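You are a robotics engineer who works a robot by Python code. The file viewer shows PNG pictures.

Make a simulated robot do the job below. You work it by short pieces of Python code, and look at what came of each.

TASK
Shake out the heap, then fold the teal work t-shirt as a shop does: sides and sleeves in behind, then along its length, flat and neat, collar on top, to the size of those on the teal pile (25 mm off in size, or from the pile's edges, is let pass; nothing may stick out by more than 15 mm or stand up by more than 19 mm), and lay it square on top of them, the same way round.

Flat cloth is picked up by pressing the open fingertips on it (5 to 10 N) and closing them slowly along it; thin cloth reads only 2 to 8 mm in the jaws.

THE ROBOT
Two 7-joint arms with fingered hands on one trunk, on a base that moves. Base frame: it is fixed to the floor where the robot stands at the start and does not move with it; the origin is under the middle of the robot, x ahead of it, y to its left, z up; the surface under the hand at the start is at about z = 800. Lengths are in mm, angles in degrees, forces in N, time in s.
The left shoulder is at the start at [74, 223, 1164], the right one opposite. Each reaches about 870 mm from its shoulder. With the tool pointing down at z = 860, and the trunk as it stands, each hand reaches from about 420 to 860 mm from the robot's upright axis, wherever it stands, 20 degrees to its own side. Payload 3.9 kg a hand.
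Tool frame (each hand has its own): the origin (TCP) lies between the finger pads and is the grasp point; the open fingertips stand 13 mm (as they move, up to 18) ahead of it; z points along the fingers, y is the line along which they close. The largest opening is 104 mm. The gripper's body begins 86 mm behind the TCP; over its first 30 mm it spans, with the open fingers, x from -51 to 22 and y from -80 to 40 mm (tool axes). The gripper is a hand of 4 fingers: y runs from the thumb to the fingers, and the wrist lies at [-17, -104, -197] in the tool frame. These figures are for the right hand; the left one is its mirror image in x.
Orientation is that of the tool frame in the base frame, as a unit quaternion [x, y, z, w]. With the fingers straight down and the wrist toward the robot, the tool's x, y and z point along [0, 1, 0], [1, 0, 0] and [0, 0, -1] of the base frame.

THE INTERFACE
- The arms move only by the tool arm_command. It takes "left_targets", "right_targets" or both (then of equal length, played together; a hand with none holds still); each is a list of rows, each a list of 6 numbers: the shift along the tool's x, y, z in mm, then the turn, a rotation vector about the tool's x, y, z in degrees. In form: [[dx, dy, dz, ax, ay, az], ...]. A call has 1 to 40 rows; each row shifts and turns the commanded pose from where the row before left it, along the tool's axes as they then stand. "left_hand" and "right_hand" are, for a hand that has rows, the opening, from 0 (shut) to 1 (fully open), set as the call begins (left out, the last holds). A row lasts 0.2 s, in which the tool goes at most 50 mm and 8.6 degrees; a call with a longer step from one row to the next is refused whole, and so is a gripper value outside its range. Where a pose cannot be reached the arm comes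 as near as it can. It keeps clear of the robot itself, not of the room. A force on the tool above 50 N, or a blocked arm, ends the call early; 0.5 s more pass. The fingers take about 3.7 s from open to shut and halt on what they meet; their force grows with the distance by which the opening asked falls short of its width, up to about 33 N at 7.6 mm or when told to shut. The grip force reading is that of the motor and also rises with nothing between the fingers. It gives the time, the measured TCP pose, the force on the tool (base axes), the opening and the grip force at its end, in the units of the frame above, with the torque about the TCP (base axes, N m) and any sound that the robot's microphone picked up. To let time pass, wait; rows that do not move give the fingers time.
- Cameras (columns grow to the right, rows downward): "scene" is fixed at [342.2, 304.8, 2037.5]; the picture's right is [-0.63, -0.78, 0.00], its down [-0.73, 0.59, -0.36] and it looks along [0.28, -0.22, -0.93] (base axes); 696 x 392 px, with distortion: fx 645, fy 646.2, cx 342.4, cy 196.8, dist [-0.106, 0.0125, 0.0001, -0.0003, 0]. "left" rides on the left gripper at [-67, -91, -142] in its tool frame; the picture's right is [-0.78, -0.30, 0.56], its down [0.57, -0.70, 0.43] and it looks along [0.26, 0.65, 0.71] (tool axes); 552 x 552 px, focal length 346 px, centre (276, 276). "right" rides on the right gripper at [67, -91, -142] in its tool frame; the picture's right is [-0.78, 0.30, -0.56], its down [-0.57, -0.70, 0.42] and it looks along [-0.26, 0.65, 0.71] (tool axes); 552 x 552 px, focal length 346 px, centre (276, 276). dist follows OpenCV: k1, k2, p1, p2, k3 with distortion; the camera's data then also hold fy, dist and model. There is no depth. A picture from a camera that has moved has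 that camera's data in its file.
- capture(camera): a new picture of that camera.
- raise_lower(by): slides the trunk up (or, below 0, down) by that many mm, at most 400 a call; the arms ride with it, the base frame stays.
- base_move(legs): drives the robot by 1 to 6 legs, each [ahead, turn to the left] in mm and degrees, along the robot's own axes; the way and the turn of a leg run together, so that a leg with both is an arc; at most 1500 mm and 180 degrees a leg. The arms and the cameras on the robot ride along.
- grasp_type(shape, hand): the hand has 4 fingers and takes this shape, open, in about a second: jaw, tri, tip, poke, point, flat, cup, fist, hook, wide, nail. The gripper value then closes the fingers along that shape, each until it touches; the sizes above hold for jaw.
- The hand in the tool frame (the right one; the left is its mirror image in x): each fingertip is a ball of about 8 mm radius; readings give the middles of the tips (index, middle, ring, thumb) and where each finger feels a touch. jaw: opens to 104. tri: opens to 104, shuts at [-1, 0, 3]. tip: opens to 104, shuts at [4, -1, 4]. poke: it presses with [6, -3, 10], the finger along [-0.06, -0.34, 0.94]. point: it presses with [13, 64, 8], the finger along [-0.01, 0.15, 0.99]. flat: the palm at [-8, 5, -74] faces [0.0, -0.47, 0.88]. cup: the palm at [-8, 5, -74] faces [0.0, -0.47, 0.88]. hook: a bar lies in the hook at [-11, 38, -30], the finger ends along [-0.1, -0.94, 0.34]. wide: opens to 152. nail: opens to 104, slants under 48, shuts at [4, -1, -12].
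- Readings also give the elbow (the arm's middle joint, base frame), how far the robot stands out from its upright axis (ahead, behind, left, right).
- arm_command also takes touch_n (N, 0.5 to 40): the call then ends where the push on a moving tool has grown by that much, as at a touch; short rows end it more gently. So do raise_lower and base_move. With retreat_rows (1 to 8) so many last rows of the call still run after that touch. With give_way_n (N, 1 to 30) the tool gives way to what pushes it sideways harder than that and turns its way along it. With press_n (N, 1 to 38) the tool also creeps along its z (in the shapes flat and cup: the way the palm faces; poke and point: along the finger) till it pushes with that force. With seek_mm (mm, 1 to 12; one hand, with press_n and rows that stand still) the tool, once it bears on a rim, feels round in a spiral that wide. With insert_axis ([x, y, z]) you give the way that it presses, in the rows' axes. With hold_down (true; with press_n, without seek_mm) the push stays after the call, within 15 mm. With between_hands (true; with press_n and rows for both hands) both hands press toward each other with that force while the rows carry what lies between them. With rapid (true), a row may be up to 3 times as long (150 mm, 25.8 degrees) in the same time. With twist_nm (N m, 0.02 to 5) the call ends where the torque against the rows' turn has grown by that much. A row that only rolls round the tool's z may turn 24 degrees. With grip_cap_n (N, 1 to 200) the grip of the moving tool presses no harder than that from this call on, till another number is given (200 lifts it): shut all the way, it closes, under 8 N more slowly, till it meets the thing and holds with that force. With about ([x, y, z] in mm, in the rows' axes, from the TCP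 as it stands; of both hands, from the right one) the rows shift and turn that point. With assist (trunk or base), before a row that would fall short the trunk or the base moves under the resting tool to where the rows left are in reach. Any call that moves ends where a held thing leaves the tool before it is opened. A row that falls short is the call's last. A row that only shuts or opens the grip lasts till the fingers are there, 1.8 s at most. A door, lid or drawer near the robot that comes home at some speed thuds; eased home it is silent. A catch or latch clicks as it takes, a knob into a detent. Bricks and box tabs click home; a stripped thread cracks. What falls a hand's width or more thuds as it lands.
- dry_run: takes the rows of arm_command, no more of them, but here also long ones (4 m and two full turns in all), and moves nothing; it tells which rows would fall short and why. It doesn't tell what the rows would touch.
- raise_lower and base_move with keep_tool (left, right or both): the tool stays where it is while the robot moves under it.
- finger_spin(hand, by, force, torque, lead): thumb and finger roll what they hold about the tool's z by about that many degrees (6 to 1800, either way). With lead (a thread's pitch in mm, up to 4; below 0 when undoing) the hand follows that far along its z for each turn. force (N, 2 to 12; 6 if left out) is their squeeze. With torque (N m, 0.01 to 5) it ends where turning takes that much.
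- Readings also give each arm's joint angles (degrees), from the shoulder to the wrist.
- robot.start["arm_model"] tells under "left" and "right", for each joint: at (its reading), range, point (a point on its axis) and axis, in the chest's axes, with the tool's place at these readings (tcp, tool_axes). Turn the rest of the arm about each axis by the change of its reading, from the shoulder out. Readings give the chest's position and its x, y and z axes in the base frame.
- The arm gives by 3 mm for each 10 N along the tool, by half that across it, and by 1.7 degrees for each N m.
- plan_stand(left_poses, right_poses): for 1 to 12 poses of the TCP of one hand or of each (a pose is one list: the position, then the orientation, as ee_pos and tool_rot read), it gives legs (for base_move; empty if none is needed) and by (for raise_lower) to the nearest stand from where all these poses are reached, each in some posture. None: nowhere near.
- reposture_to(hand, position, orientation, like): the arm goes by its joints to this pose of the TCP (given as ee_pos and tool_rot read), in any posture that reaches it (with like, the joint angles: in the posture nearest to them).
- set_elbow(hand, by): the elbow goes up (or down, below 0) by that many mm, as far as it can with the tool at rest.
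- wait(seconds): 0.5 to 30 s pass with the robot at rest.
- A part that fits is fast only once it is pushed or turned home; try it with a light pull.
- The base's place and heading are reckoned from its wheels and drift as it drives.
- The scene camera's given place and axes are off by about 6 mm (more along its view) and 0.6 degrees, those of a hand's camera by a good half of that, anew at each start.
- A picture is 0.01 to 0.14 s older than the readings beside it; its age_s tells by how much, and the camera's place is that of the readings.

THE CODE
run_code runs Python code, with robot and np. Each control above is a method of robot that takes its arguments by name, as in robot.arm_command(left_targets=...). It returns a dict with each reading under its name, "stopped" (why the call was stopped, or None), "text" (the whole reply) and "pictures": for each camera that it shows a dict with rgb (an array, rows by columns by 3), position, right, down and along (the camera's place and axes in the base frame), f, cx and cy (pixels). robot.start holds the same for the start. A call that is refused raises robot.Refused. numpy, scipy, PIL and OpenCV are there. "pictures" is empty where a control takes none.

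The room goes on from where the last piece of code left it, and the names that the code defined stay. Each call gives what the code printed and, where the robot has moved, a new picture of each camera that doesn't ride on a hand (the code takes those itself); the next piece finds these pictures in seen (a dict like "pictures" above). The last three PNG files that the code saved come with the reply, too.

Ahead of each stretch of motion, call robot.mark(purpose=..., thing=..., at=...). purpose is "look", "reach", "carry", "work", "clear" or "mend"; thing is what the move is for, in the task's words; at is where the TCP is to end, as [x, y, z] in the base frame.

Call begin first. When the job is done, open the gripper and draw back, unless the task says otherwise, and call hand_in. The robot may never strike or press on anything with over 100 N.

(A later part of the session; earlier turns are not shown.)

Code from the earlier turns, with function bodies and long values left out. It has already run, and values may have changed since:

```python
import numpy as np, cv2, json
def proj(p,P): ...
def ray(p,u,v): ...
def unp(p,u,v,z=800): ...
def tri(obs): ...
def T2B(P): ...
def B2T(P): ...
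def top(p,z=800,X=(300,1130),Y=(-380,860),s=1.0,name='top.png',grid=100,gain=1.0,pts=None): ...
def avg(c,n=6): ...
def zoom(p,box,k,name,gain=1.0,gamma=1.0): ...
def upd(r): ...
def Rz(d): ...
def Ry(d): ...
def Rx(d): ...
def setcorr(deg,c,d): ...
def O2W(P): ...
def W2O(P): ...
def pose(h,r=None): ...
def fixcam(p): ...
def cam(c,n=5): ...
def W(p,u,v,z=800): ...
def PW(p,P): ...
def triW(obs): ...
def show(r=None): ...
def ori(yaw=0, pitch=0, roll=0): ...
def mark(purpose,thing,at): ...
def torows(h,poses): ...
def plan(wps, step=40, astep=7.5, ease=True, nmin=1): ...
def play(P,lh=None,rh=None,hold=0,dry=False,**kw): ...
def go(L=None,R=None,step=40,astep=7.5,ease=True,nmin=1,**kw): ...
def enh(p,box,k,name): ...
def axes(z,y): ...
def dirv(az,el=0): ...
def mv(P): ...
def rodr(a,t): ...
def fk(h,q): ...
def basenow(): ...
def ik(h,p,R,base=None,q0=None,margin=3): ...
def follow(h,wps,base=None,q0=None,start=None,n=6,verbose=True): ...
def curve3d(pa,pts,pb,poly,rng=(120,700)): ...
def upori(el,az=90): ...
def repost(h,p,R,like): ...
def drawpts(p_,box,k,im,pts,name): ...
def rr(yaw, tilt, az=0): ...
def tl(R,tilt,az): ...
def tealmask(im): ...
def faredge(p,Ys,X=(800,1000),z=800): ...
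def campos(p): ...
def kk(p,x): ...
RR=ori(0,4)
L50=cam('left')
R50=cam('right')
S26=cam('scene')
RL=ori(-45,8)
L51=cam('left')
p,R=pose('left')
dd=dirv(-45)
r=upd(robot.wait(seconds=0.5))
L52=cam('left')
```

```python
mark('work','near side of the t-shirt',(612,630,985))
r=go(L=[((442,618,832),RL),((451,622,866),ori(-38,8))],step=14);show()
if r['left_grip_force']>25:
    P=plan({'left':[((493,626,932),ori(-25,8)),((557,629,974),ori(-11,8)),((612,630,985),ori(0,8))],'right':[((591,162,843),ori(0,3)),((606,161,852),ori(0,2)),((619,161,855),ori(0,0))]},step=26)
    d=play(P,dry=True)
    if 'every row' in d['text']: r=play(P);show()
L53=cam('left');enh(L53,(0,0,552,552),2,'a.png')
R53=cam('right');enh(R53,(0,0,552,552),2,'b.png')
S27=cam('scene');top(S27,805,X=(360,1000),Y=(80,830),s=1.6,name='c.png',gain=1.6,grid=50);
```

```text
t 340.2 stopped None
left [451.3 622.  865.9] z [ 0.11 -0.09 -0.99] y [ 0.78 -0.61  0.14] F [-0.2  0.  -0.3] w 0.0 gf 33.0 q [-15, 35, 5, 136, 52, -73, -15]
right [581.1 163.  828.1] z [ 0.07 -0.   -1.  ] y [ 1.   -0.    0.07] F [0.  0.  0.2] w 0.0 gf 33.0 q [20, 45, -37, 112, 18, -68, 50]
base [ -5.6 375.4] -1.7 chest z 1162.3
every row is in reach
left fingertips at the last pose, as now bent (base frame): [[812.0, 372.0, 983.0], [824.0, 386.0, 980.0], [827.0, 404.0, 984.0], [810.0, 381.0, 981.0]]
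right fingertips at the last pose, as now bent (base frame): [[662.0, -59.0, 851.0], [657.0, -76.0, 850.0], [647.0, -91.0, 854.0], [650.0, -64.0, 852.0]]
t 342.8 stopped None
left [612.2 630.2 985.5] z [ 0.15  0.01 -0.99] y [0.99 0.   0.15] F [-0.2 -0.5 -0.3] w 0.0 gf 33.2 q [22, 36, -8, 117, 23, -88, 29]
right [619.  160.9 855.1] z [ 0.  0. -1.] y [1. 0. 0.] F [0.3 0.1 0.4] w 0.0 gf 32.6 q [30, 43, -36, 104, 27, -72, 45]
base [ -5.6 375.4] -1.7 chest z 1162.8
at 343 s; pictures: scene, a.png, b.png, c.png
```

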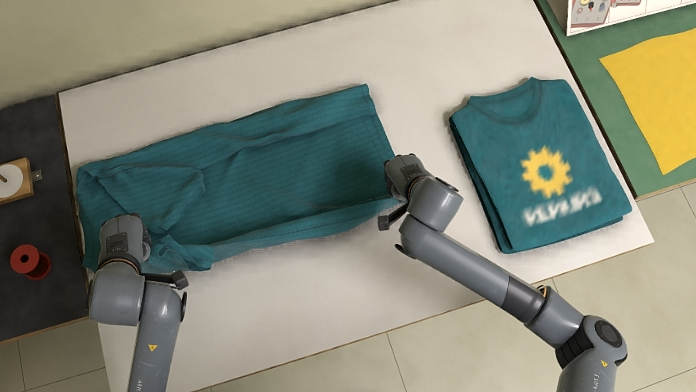

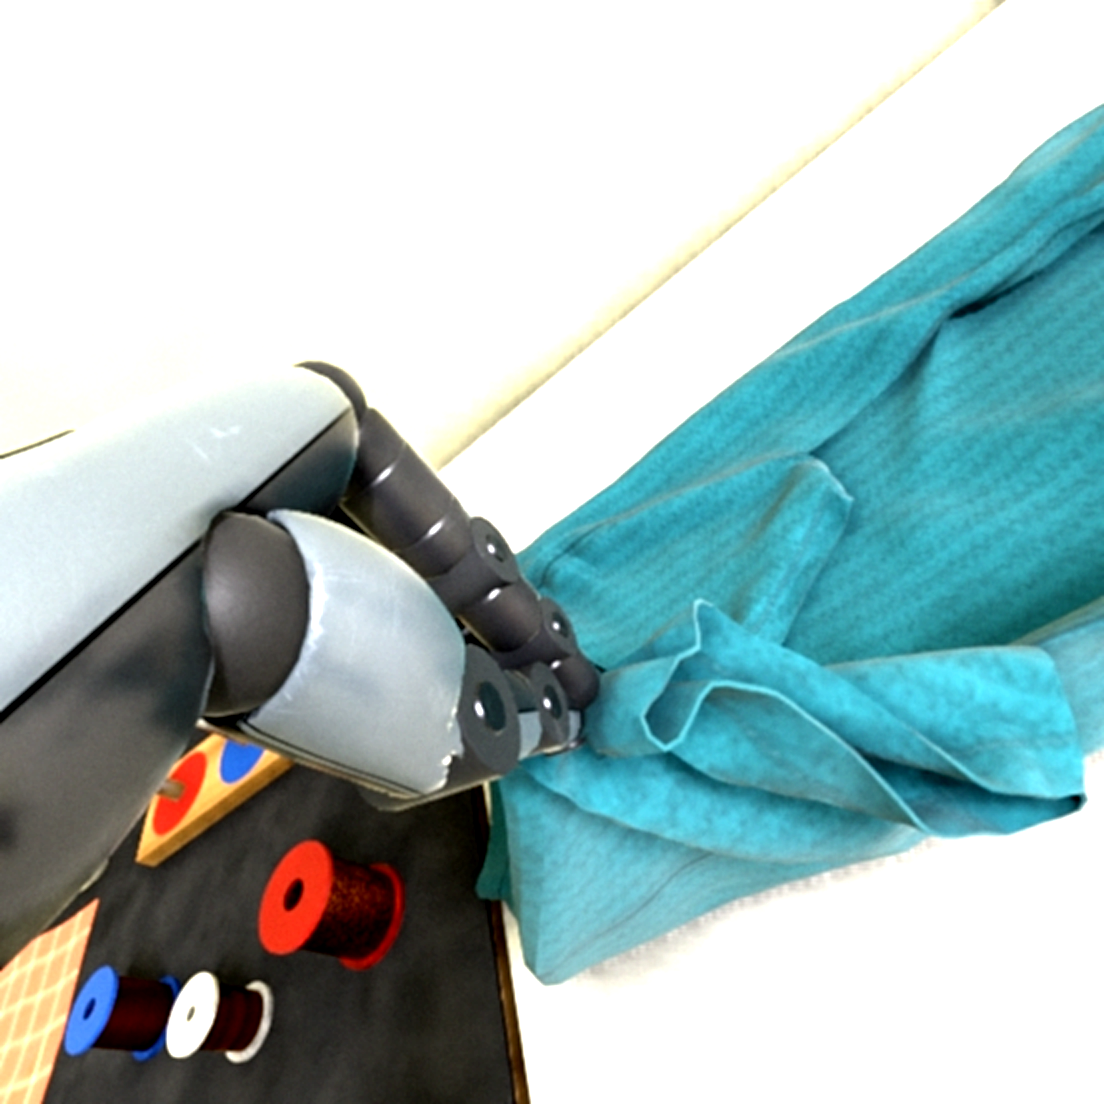

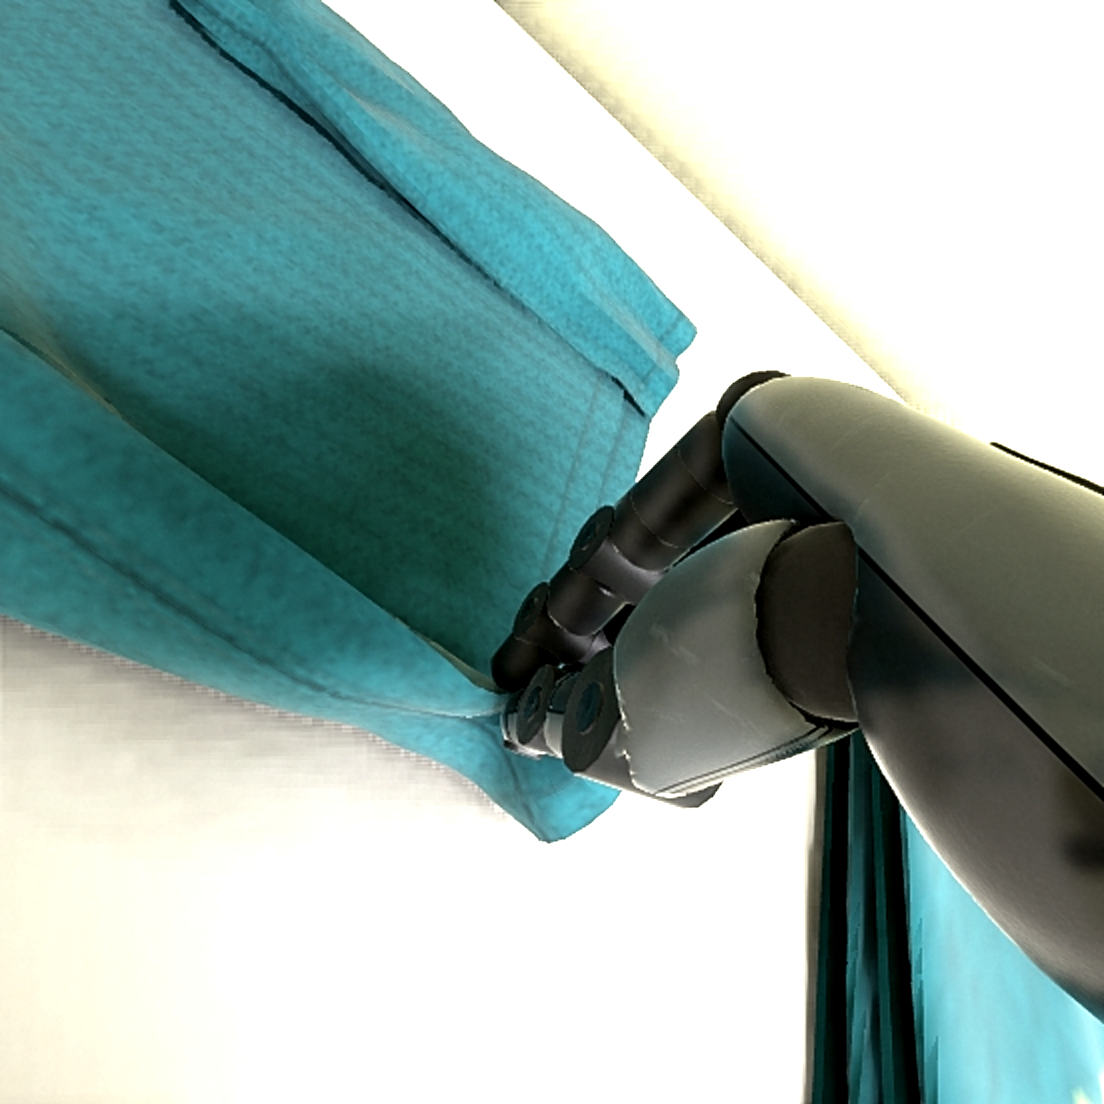

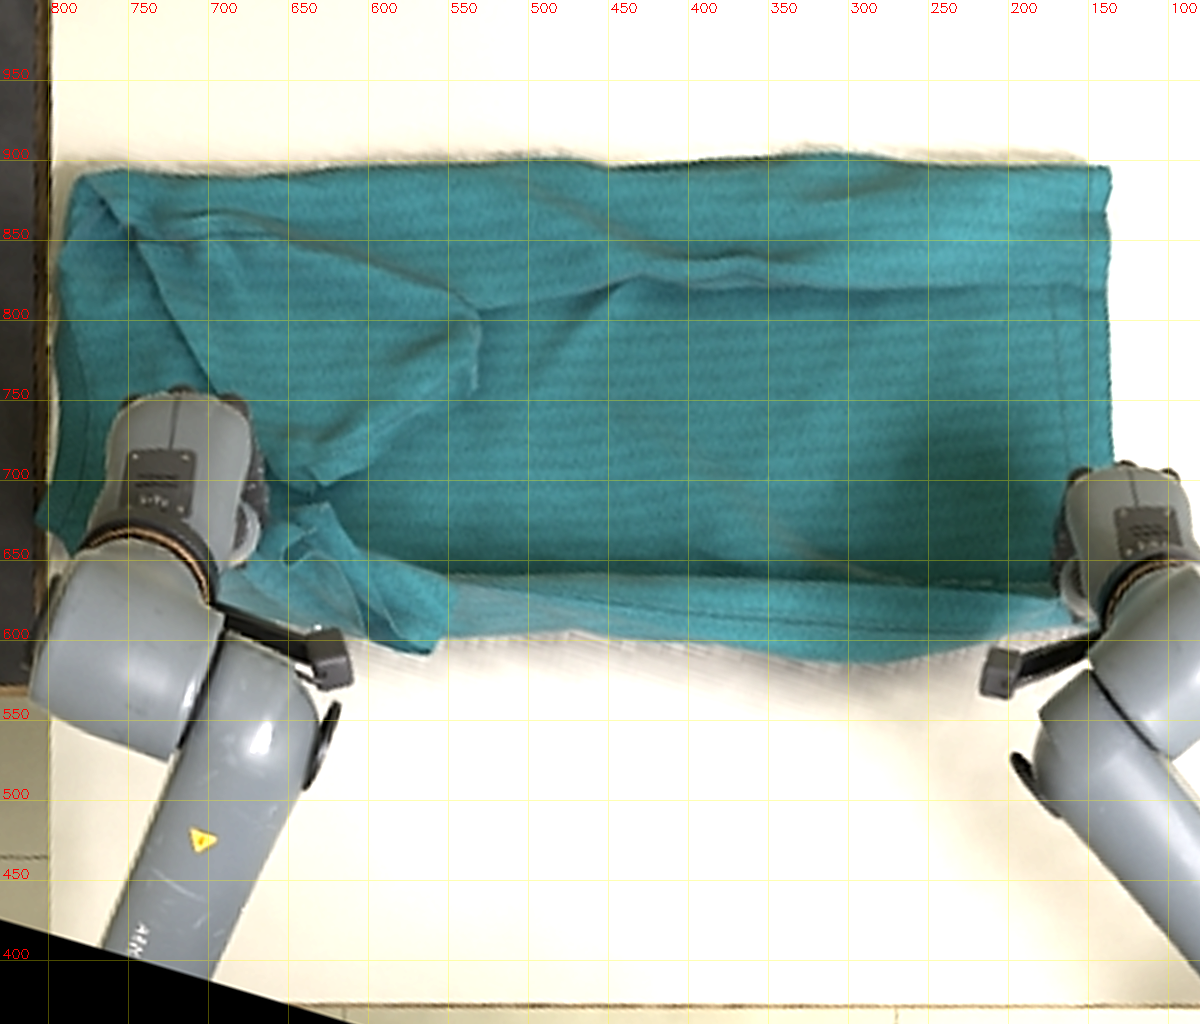

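```python
mark('work','near side of the t-shirt',(755,630,900))
r=go(L=[((680,630,974),ori(14,3))],R=[((634,161,852),ori(0,-5))],step=26)
r=upd(robot.base_move(legs=[[100,0]],keep_tool='both'));r=upd(robot.wait(seconds=0.5));show()
P=plan({'left':[((728,630,938),ori(27,-3)),((760,630,892),ori(36,-8))],'right':[((645,161,846),ori(0,-10)),((654,161,838),ori(0,-15))]},step=26)
d=play(P,dry=True)
if 'every row' in d['text']: r=play(P);show()
L54=cam('left');enh(L54,(0,0,552,552),2,'a.png')
R54=cam('right');enh(R54,(0,0,552,552),2,'b.png')
S28=cam('scene');top(S28,805,X=(520,950),Y=(80,830),s=1.6,name='c.png',gain=1.6,grid=50);
```

```text
t 348.0 stopped None
left [681.2 628.7 973.1] z [ 0.05  0.01 -1.  ] y [0.97 0.24 0.05] F [-0.2 -0.2  0. ] w 0.0 gf 33.2 q [22, 32, -10, 120, 15, -100, 40]
right [634.3 160.1 852. ] z [-0.09  0.   -1.  ] y [ 1.   -0.   -0.09] F [0.  0.  0.4] w 0.0 gf 33.2 q [20, 49, -34, 120, 29, -80, 49]
base [ 94.4 366.4] -1.9 chest z 1161.8
every row is in reach
left fingertips at the last pose, as now bent (base frame): [[955.0, 318.0, 891.0], [956.0, 335.0, 886.0], [948.0, 352.0, 891.0], [948.0, 324.0, 890.0]]
right fingertips at the last pose, as now bent (base frame): [[694.0, -71.0, 833.0], [688.0, -88.0, 832.0], [679.0, -104.0, 837.0], [682.0, -76.0, 837.0]]
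t 349.9 stopped None
left [759.7 629.5 891.9] z [-0.11 -0.08 -0.99] y [ 0.8   0.58 -0.14] F [-0.4 -0.5 -0.1] w 0.0 gf 33.0 q [35, 25, -16, 88, 10, -98, 56]
right [654.4 161.4 837.8] z [-0.25 -0.   -0.97] y [ 0.97 -0.   -0.25] F [-0.  -0.4  0.3] w 0.0 gf 32.9 q [29, 44, -36, 109, 38, -86, 45]
base [ 94.4 366.4] -1.9 chest z 1161.8
at 350 s; pictures: scene, a.png, b.png, c.png
```

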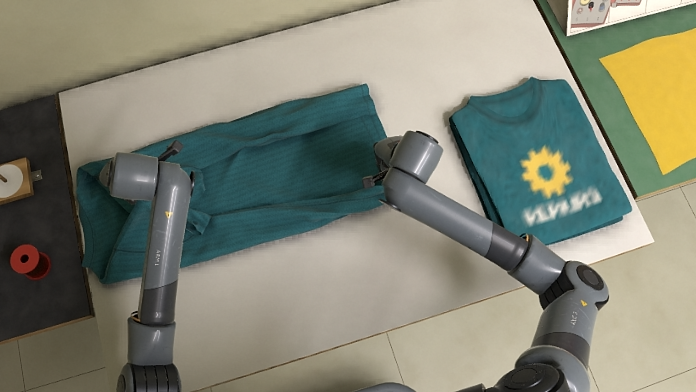

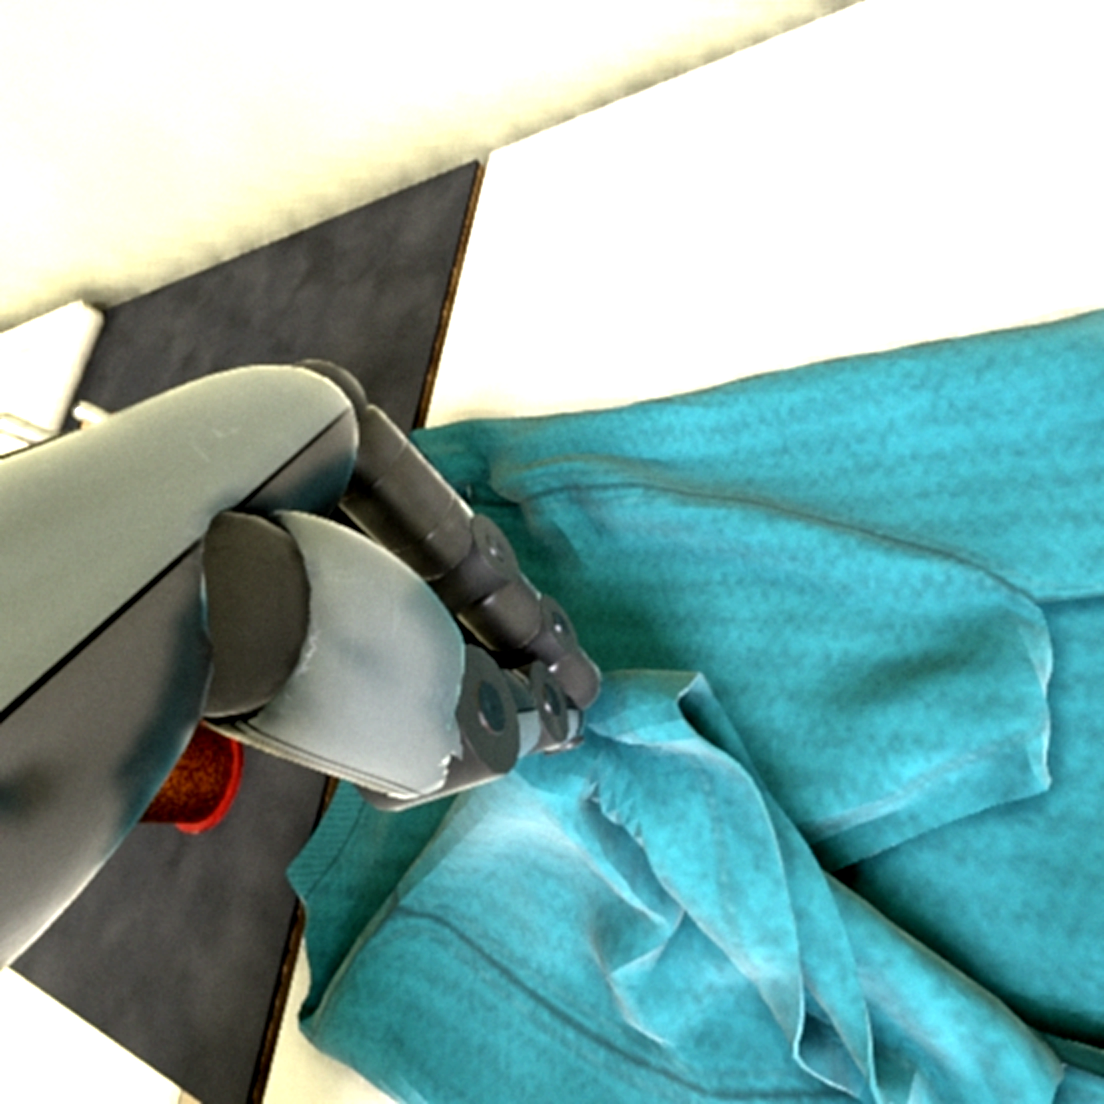

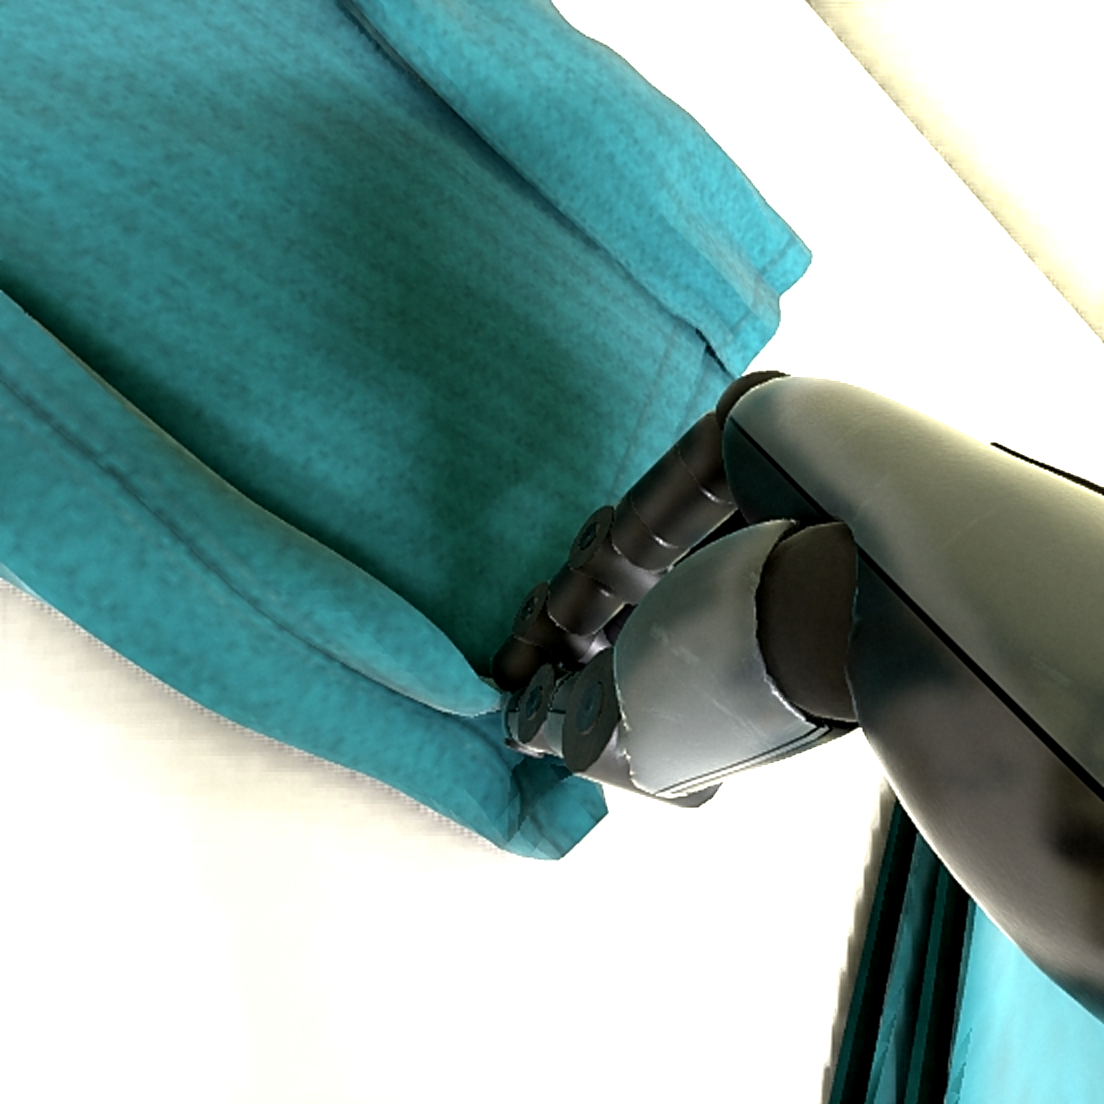

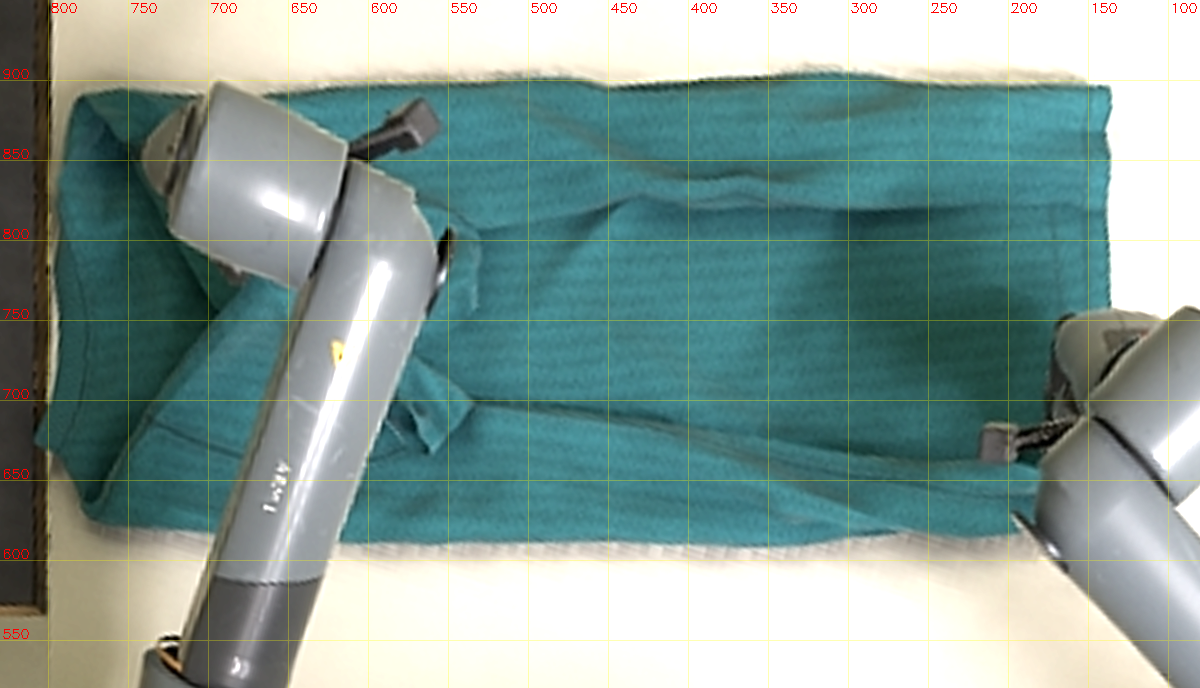

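```python
P=plan({'left':[((774,636,860),ori(41,-11)),((780,642,832),ori(44,-13))],'right':[((664,160,832),ori(0,-19)),((672,160,825),ori(0,-22))]},step=14)
d=play(P,dry=True)
if 'every row' in d['text']:
    mark('work','near side of the t-shirt',(780,642,832));r=play(P);show()
L55=cam('left');enh(L55,(0,0,552,552),2,'a.png')
R55=cam('right');enh(R55,(0,0,552,552),2,'b.png')
S29=cam('scene');top(S29,805,X=(520,950),Y=(80,830),s=1.6,name='c.png',gain=1.6,grid=50);
```

```text
every row is in reach
left fingertips at the last pose, as now bent (base frame): [[979.0, 322.0, 831.0], [977.0, 340.0, 826.0], [967.0, 355.0, 831.0], [971.0, 327.0, 831.0]]
right fingertips at the last pose, as now bent (base frame): [[709.0, -78.0, 820.0], [703.0, -95.0, 818.0], [695.0, -111.0, 824.0], [698.0, -84.0, 825.0]]
t 351.6 stopped None
left [780.8 642.1 832.7] z [-0.16 -0.16 -0.97] y [ 0.7   0.68 -0.22] F [-0.4 -0.3  0.2] w 0.0 gf 33.5 q [38, 22, -15, 72, 10, -92, 62]
right [671.4 159.2 824.3] z [-0.38  0.   -0.93] y [ 0.93 -0.   -0.38] F [0.2 0.4 0.7] w 0.0 gf 32.4 q [35, 41, -37, 98, 44, -88, 41]
base [ 94.4 366.4] -1.9 chest z 1161.8
at 352 s; pictures: scene, a.png, b.png, c.png
```

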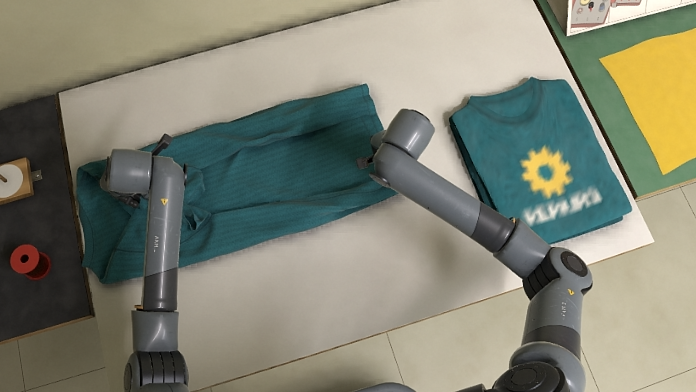

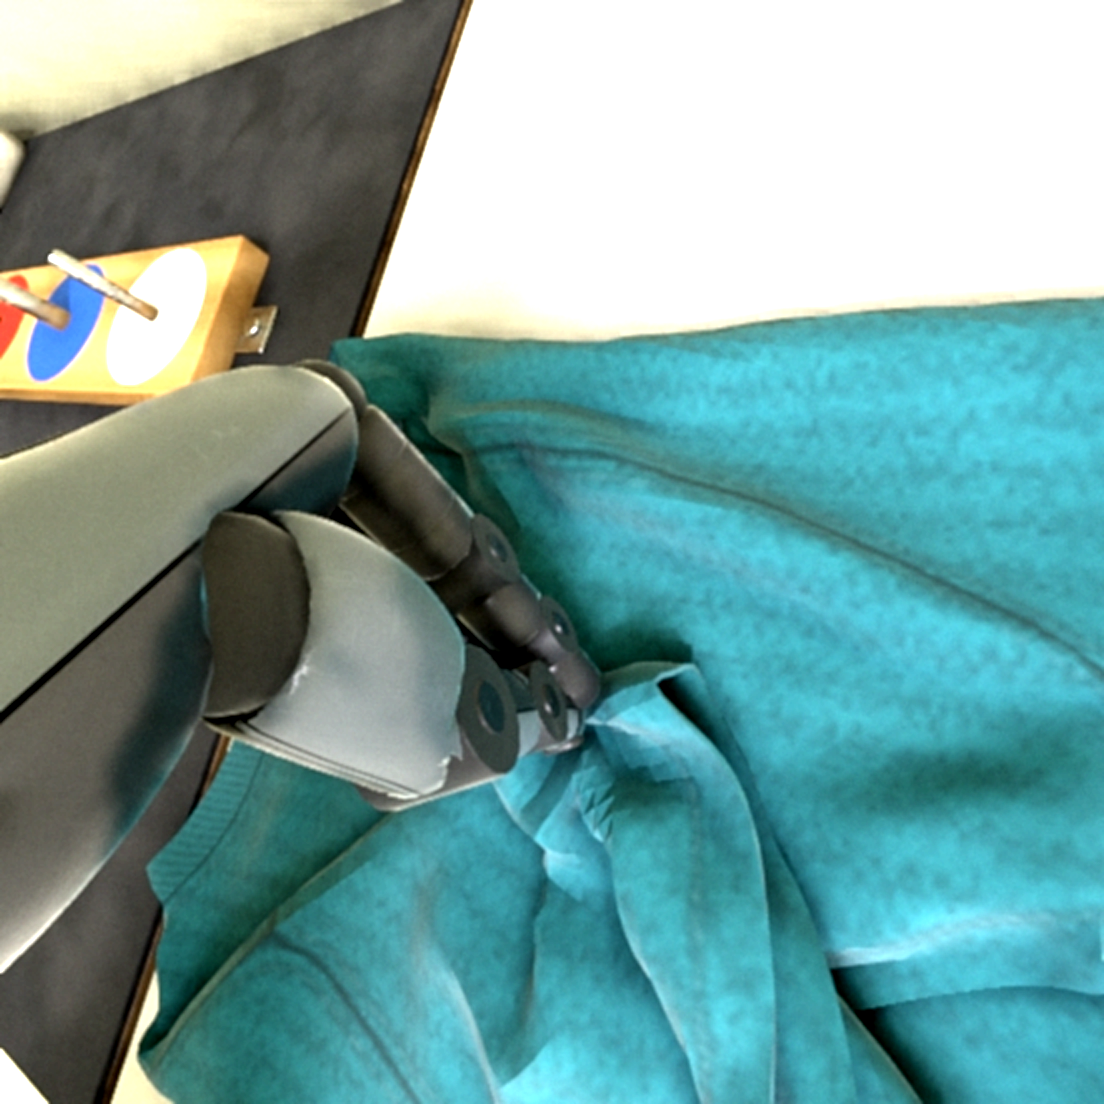

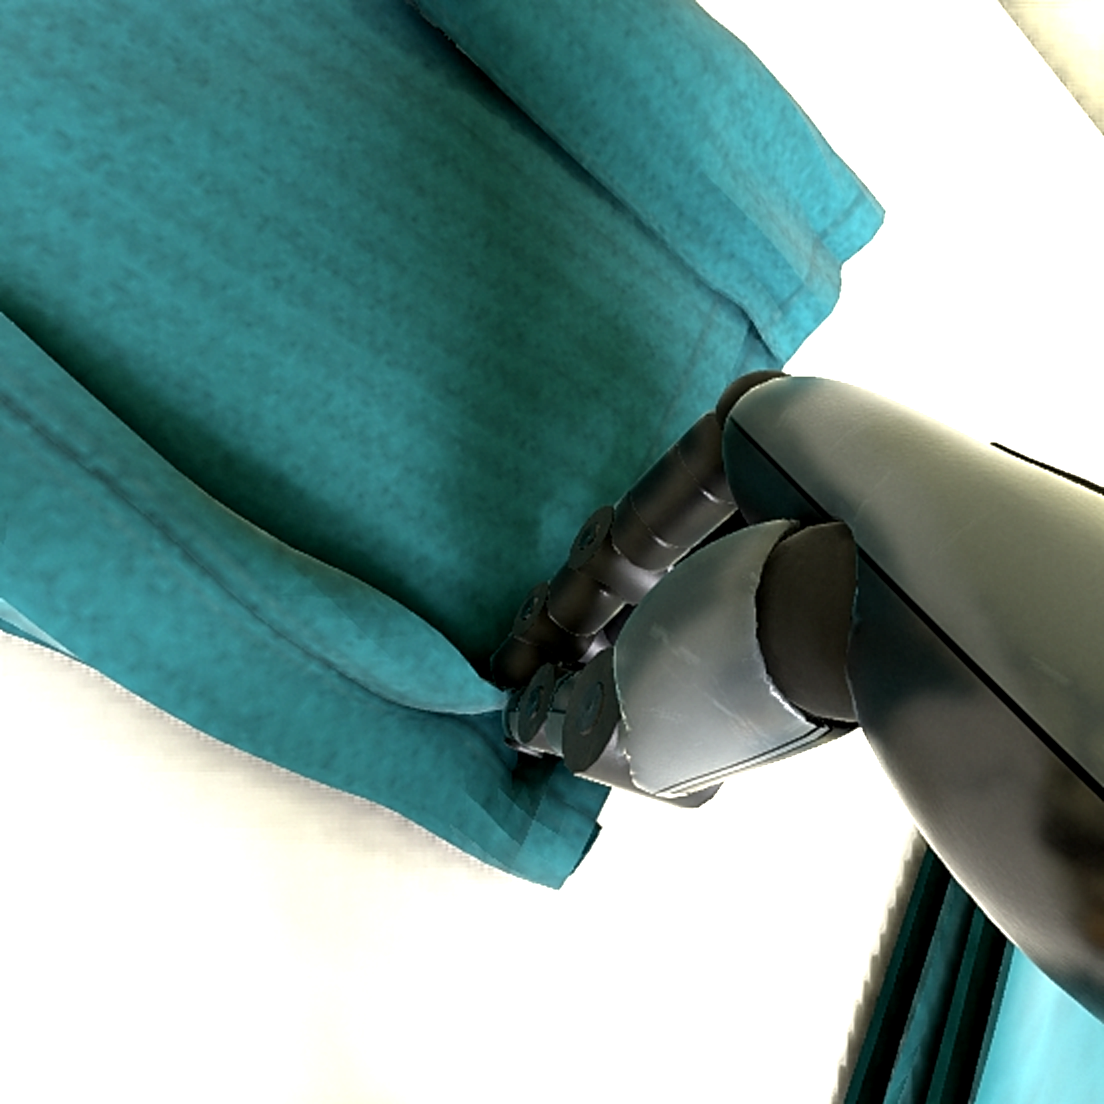

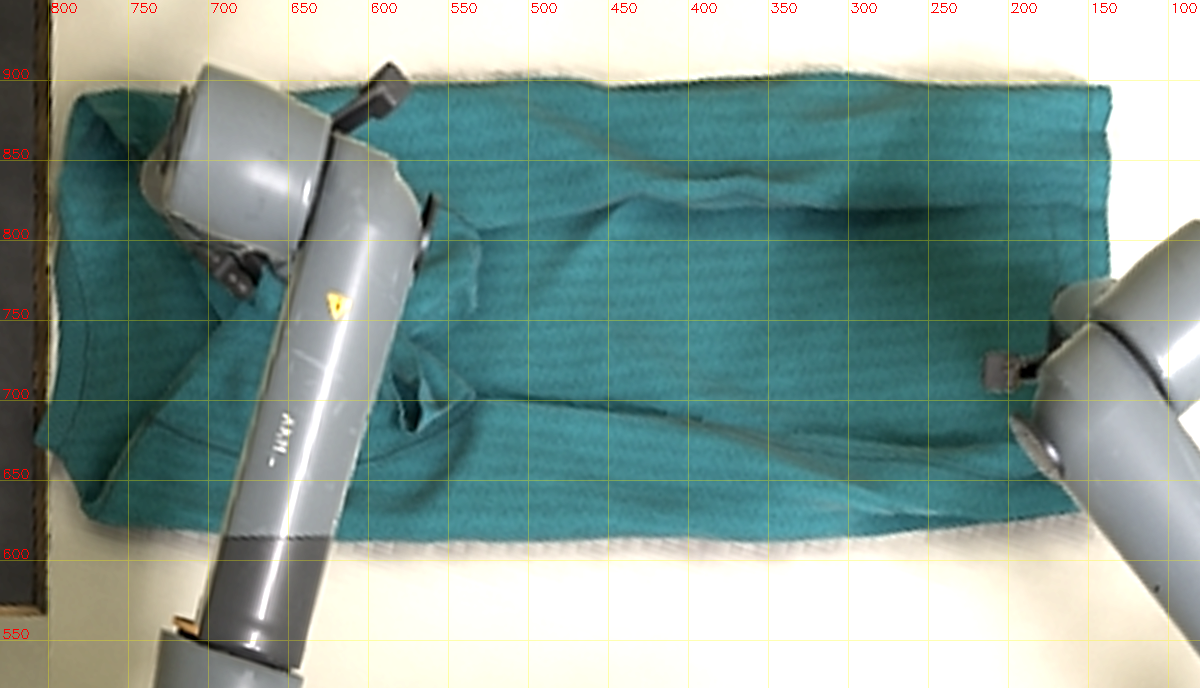

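```python
mark('clear','near side of the t-shirt',(700,640,900))
r=upd(robot.arm_command(left_targets=[[0]*6],right_targets=[[0]*6],left_hand=0.2,right_hand=0.22))
P=plan({'left':[((794,654,838),ori(44,-10)),((800,662,875),ori(35,-4)),((745,655,905),ori(-5,2)),((685,635,900),ori(-42,2))],
        'right':[((686,160,832),ori(0,-18)),((700,170,870),ori(0,-8)),((685,270,905),ori(0,4)),((668,360,895),ori(0,9))]},step=26,astep=8)
d=play(P,dry=True)
if 'every row' in d['text']: r=play(P);show()
L56=cam('left');enh(L56,(0,0,552,552),2,'a.png')
R56=cam('right');enh(R56,(0,0,552,552),2,'b.png')
S30=cam('scene');top(S30,805,X=(520,950),Y=(80,830),s=1.6,name='c.png',gain=1.6,grid=50);
```

```text
every row is in reach
left fingertips at the last pose, as now bent (base frame): [[888.0, 335.0, 896.0], [905.0, 344.0, 896.0], [923.0, 353.0, 900.0], [878.0, 373.0, 896.0]]
right fingertips at the last pose, as now bent (base frame): [[796.0, 106.0, 895.0], [788.0, 88.0, 894.0], [780.0, 69.0, 898.0], [754.0, 112.0, 889.0]]
t 356.1 stopped None
left [684.9 635.  899.9] z [ 0.03 -0.02 -1.  ] y [ 0.74 -0.67  0.03] F [-0.2  0.2 -0.1] w 21.8 gf 0.0 q [17, 43, -4, 109, 61, -79, -16]
right [667.8 361.  895.6] z [ 0.15 -0.   -0.99] y [ 0.99 -0.    0.15] F [0.  0.  0.3] w 23.3 gf 0.0 q [39, 25, -55, 109, 5, -87, 66]
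base [ 94.4 366.4] -1.9 chest z 1161.7
at 356 s; pictures: scene, a.png, b.png, c.png
```

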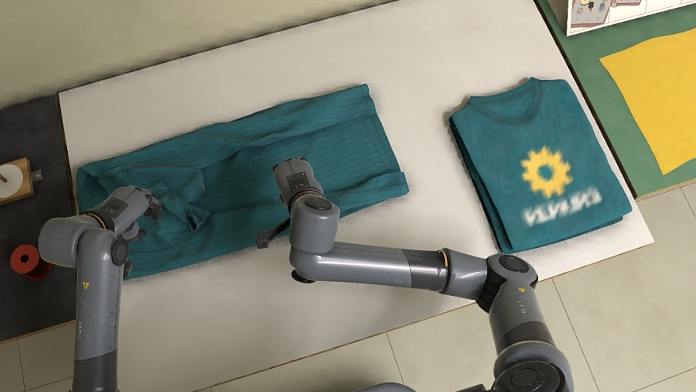

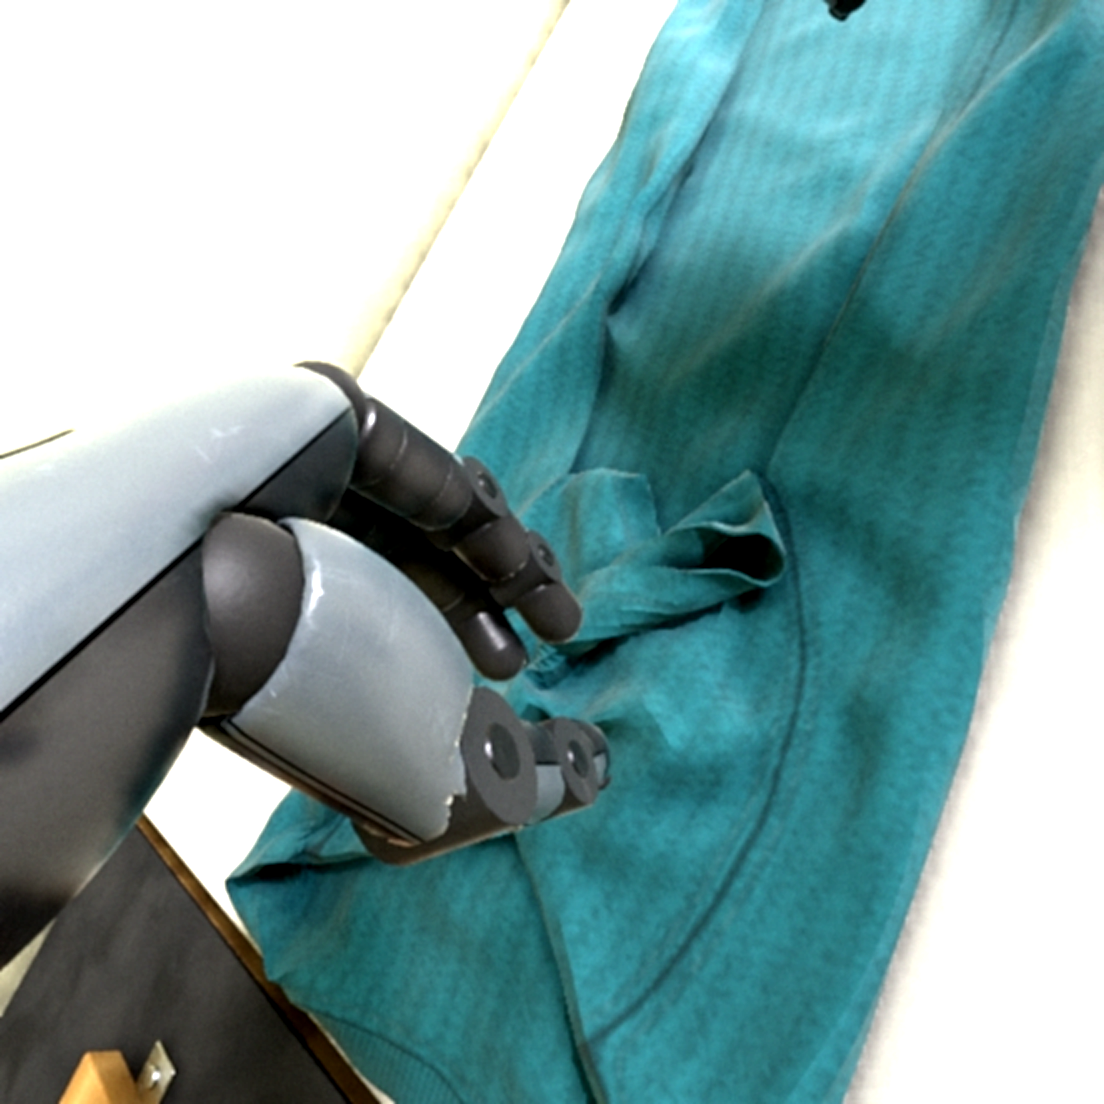

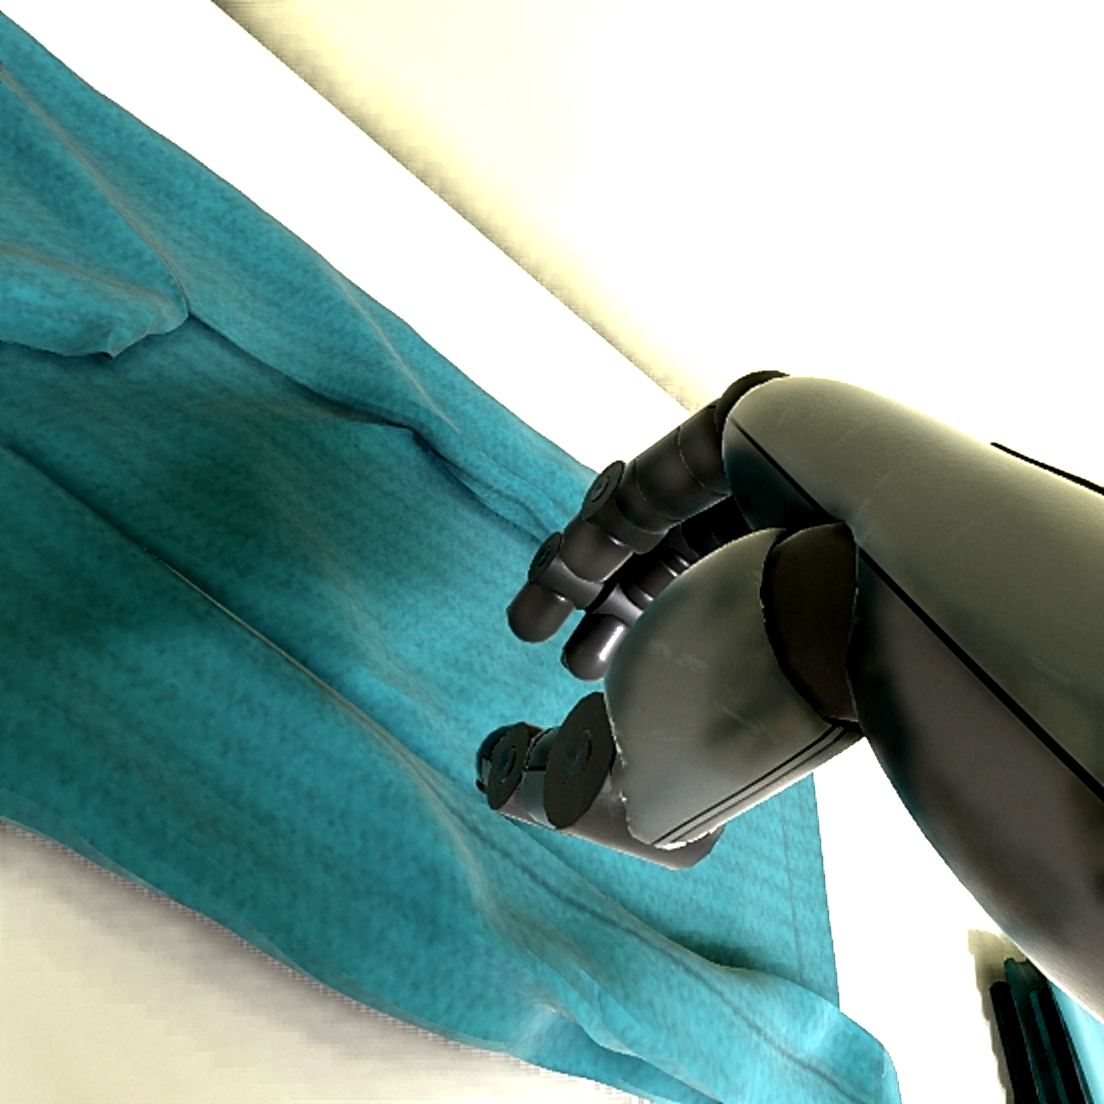

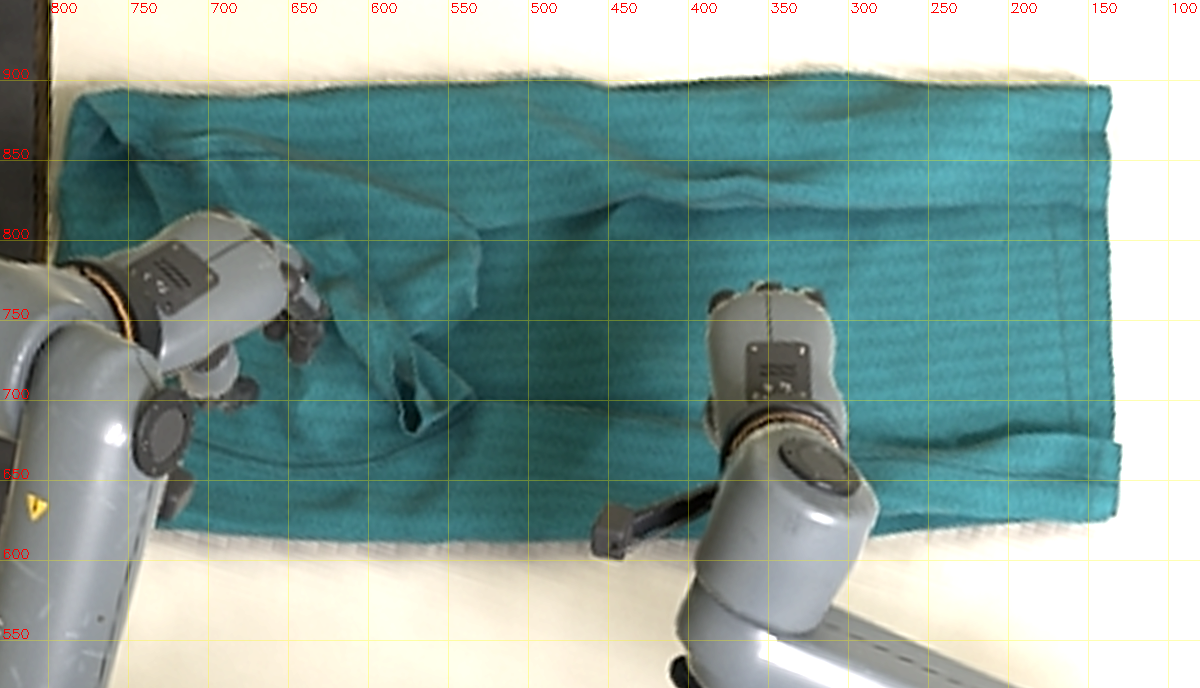

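```python
def sp(S,x,y,z=805): return (S,*np.ravel(PW(S,np.array([x,y,z],float))))
print('corner',triW([(L56,775/2-.25,582/2-.25),sp(S30,680,574)]))
print('armpit',triW([(L56,750/2-.25,470/2-.25),sp(S30,704,534)]))
print('B armpit',triW([(R56,188/2-.25,312/2-.25),sp(S30,806,530)]),'B corner',triW([(R56,112/2-.25,357/2-.25),(L56,645/2-.25,476/2-.25)]))
top(L56,818,X=(590,820),Y=(490,740),s=4.4,name='a.png',gain=1.5,grid=20)
top(S30,818,X=(590,820),Y=(490,740),s=4.4,name='b.png',gain=1.9,grid=20)
top(R56,812,X=(580,760),Y=(130,500),s=3,name='c.png',gain=1.5,grid=20);
```

```text
corner (array([670.3, 570.6, 830.9]), [array([0.4, 0. ]), array([-0.1, -0.1])])
armpit (array([691.3, 530.8, 836.1]), [array([-0.1,  0. ]), array([0. , 0.1])])
B armpit (array([804.1, 528.1, 810.4]), [array([-2.1, -0.6]), array([ 0.5, -0.5])]) B corner (array([753.1, 524.6, 816.3]), [array([-0.4,  0.4]), array([-0.3, -0.2])])
at 356 s; pictures: a.png, b.png, c.png
```

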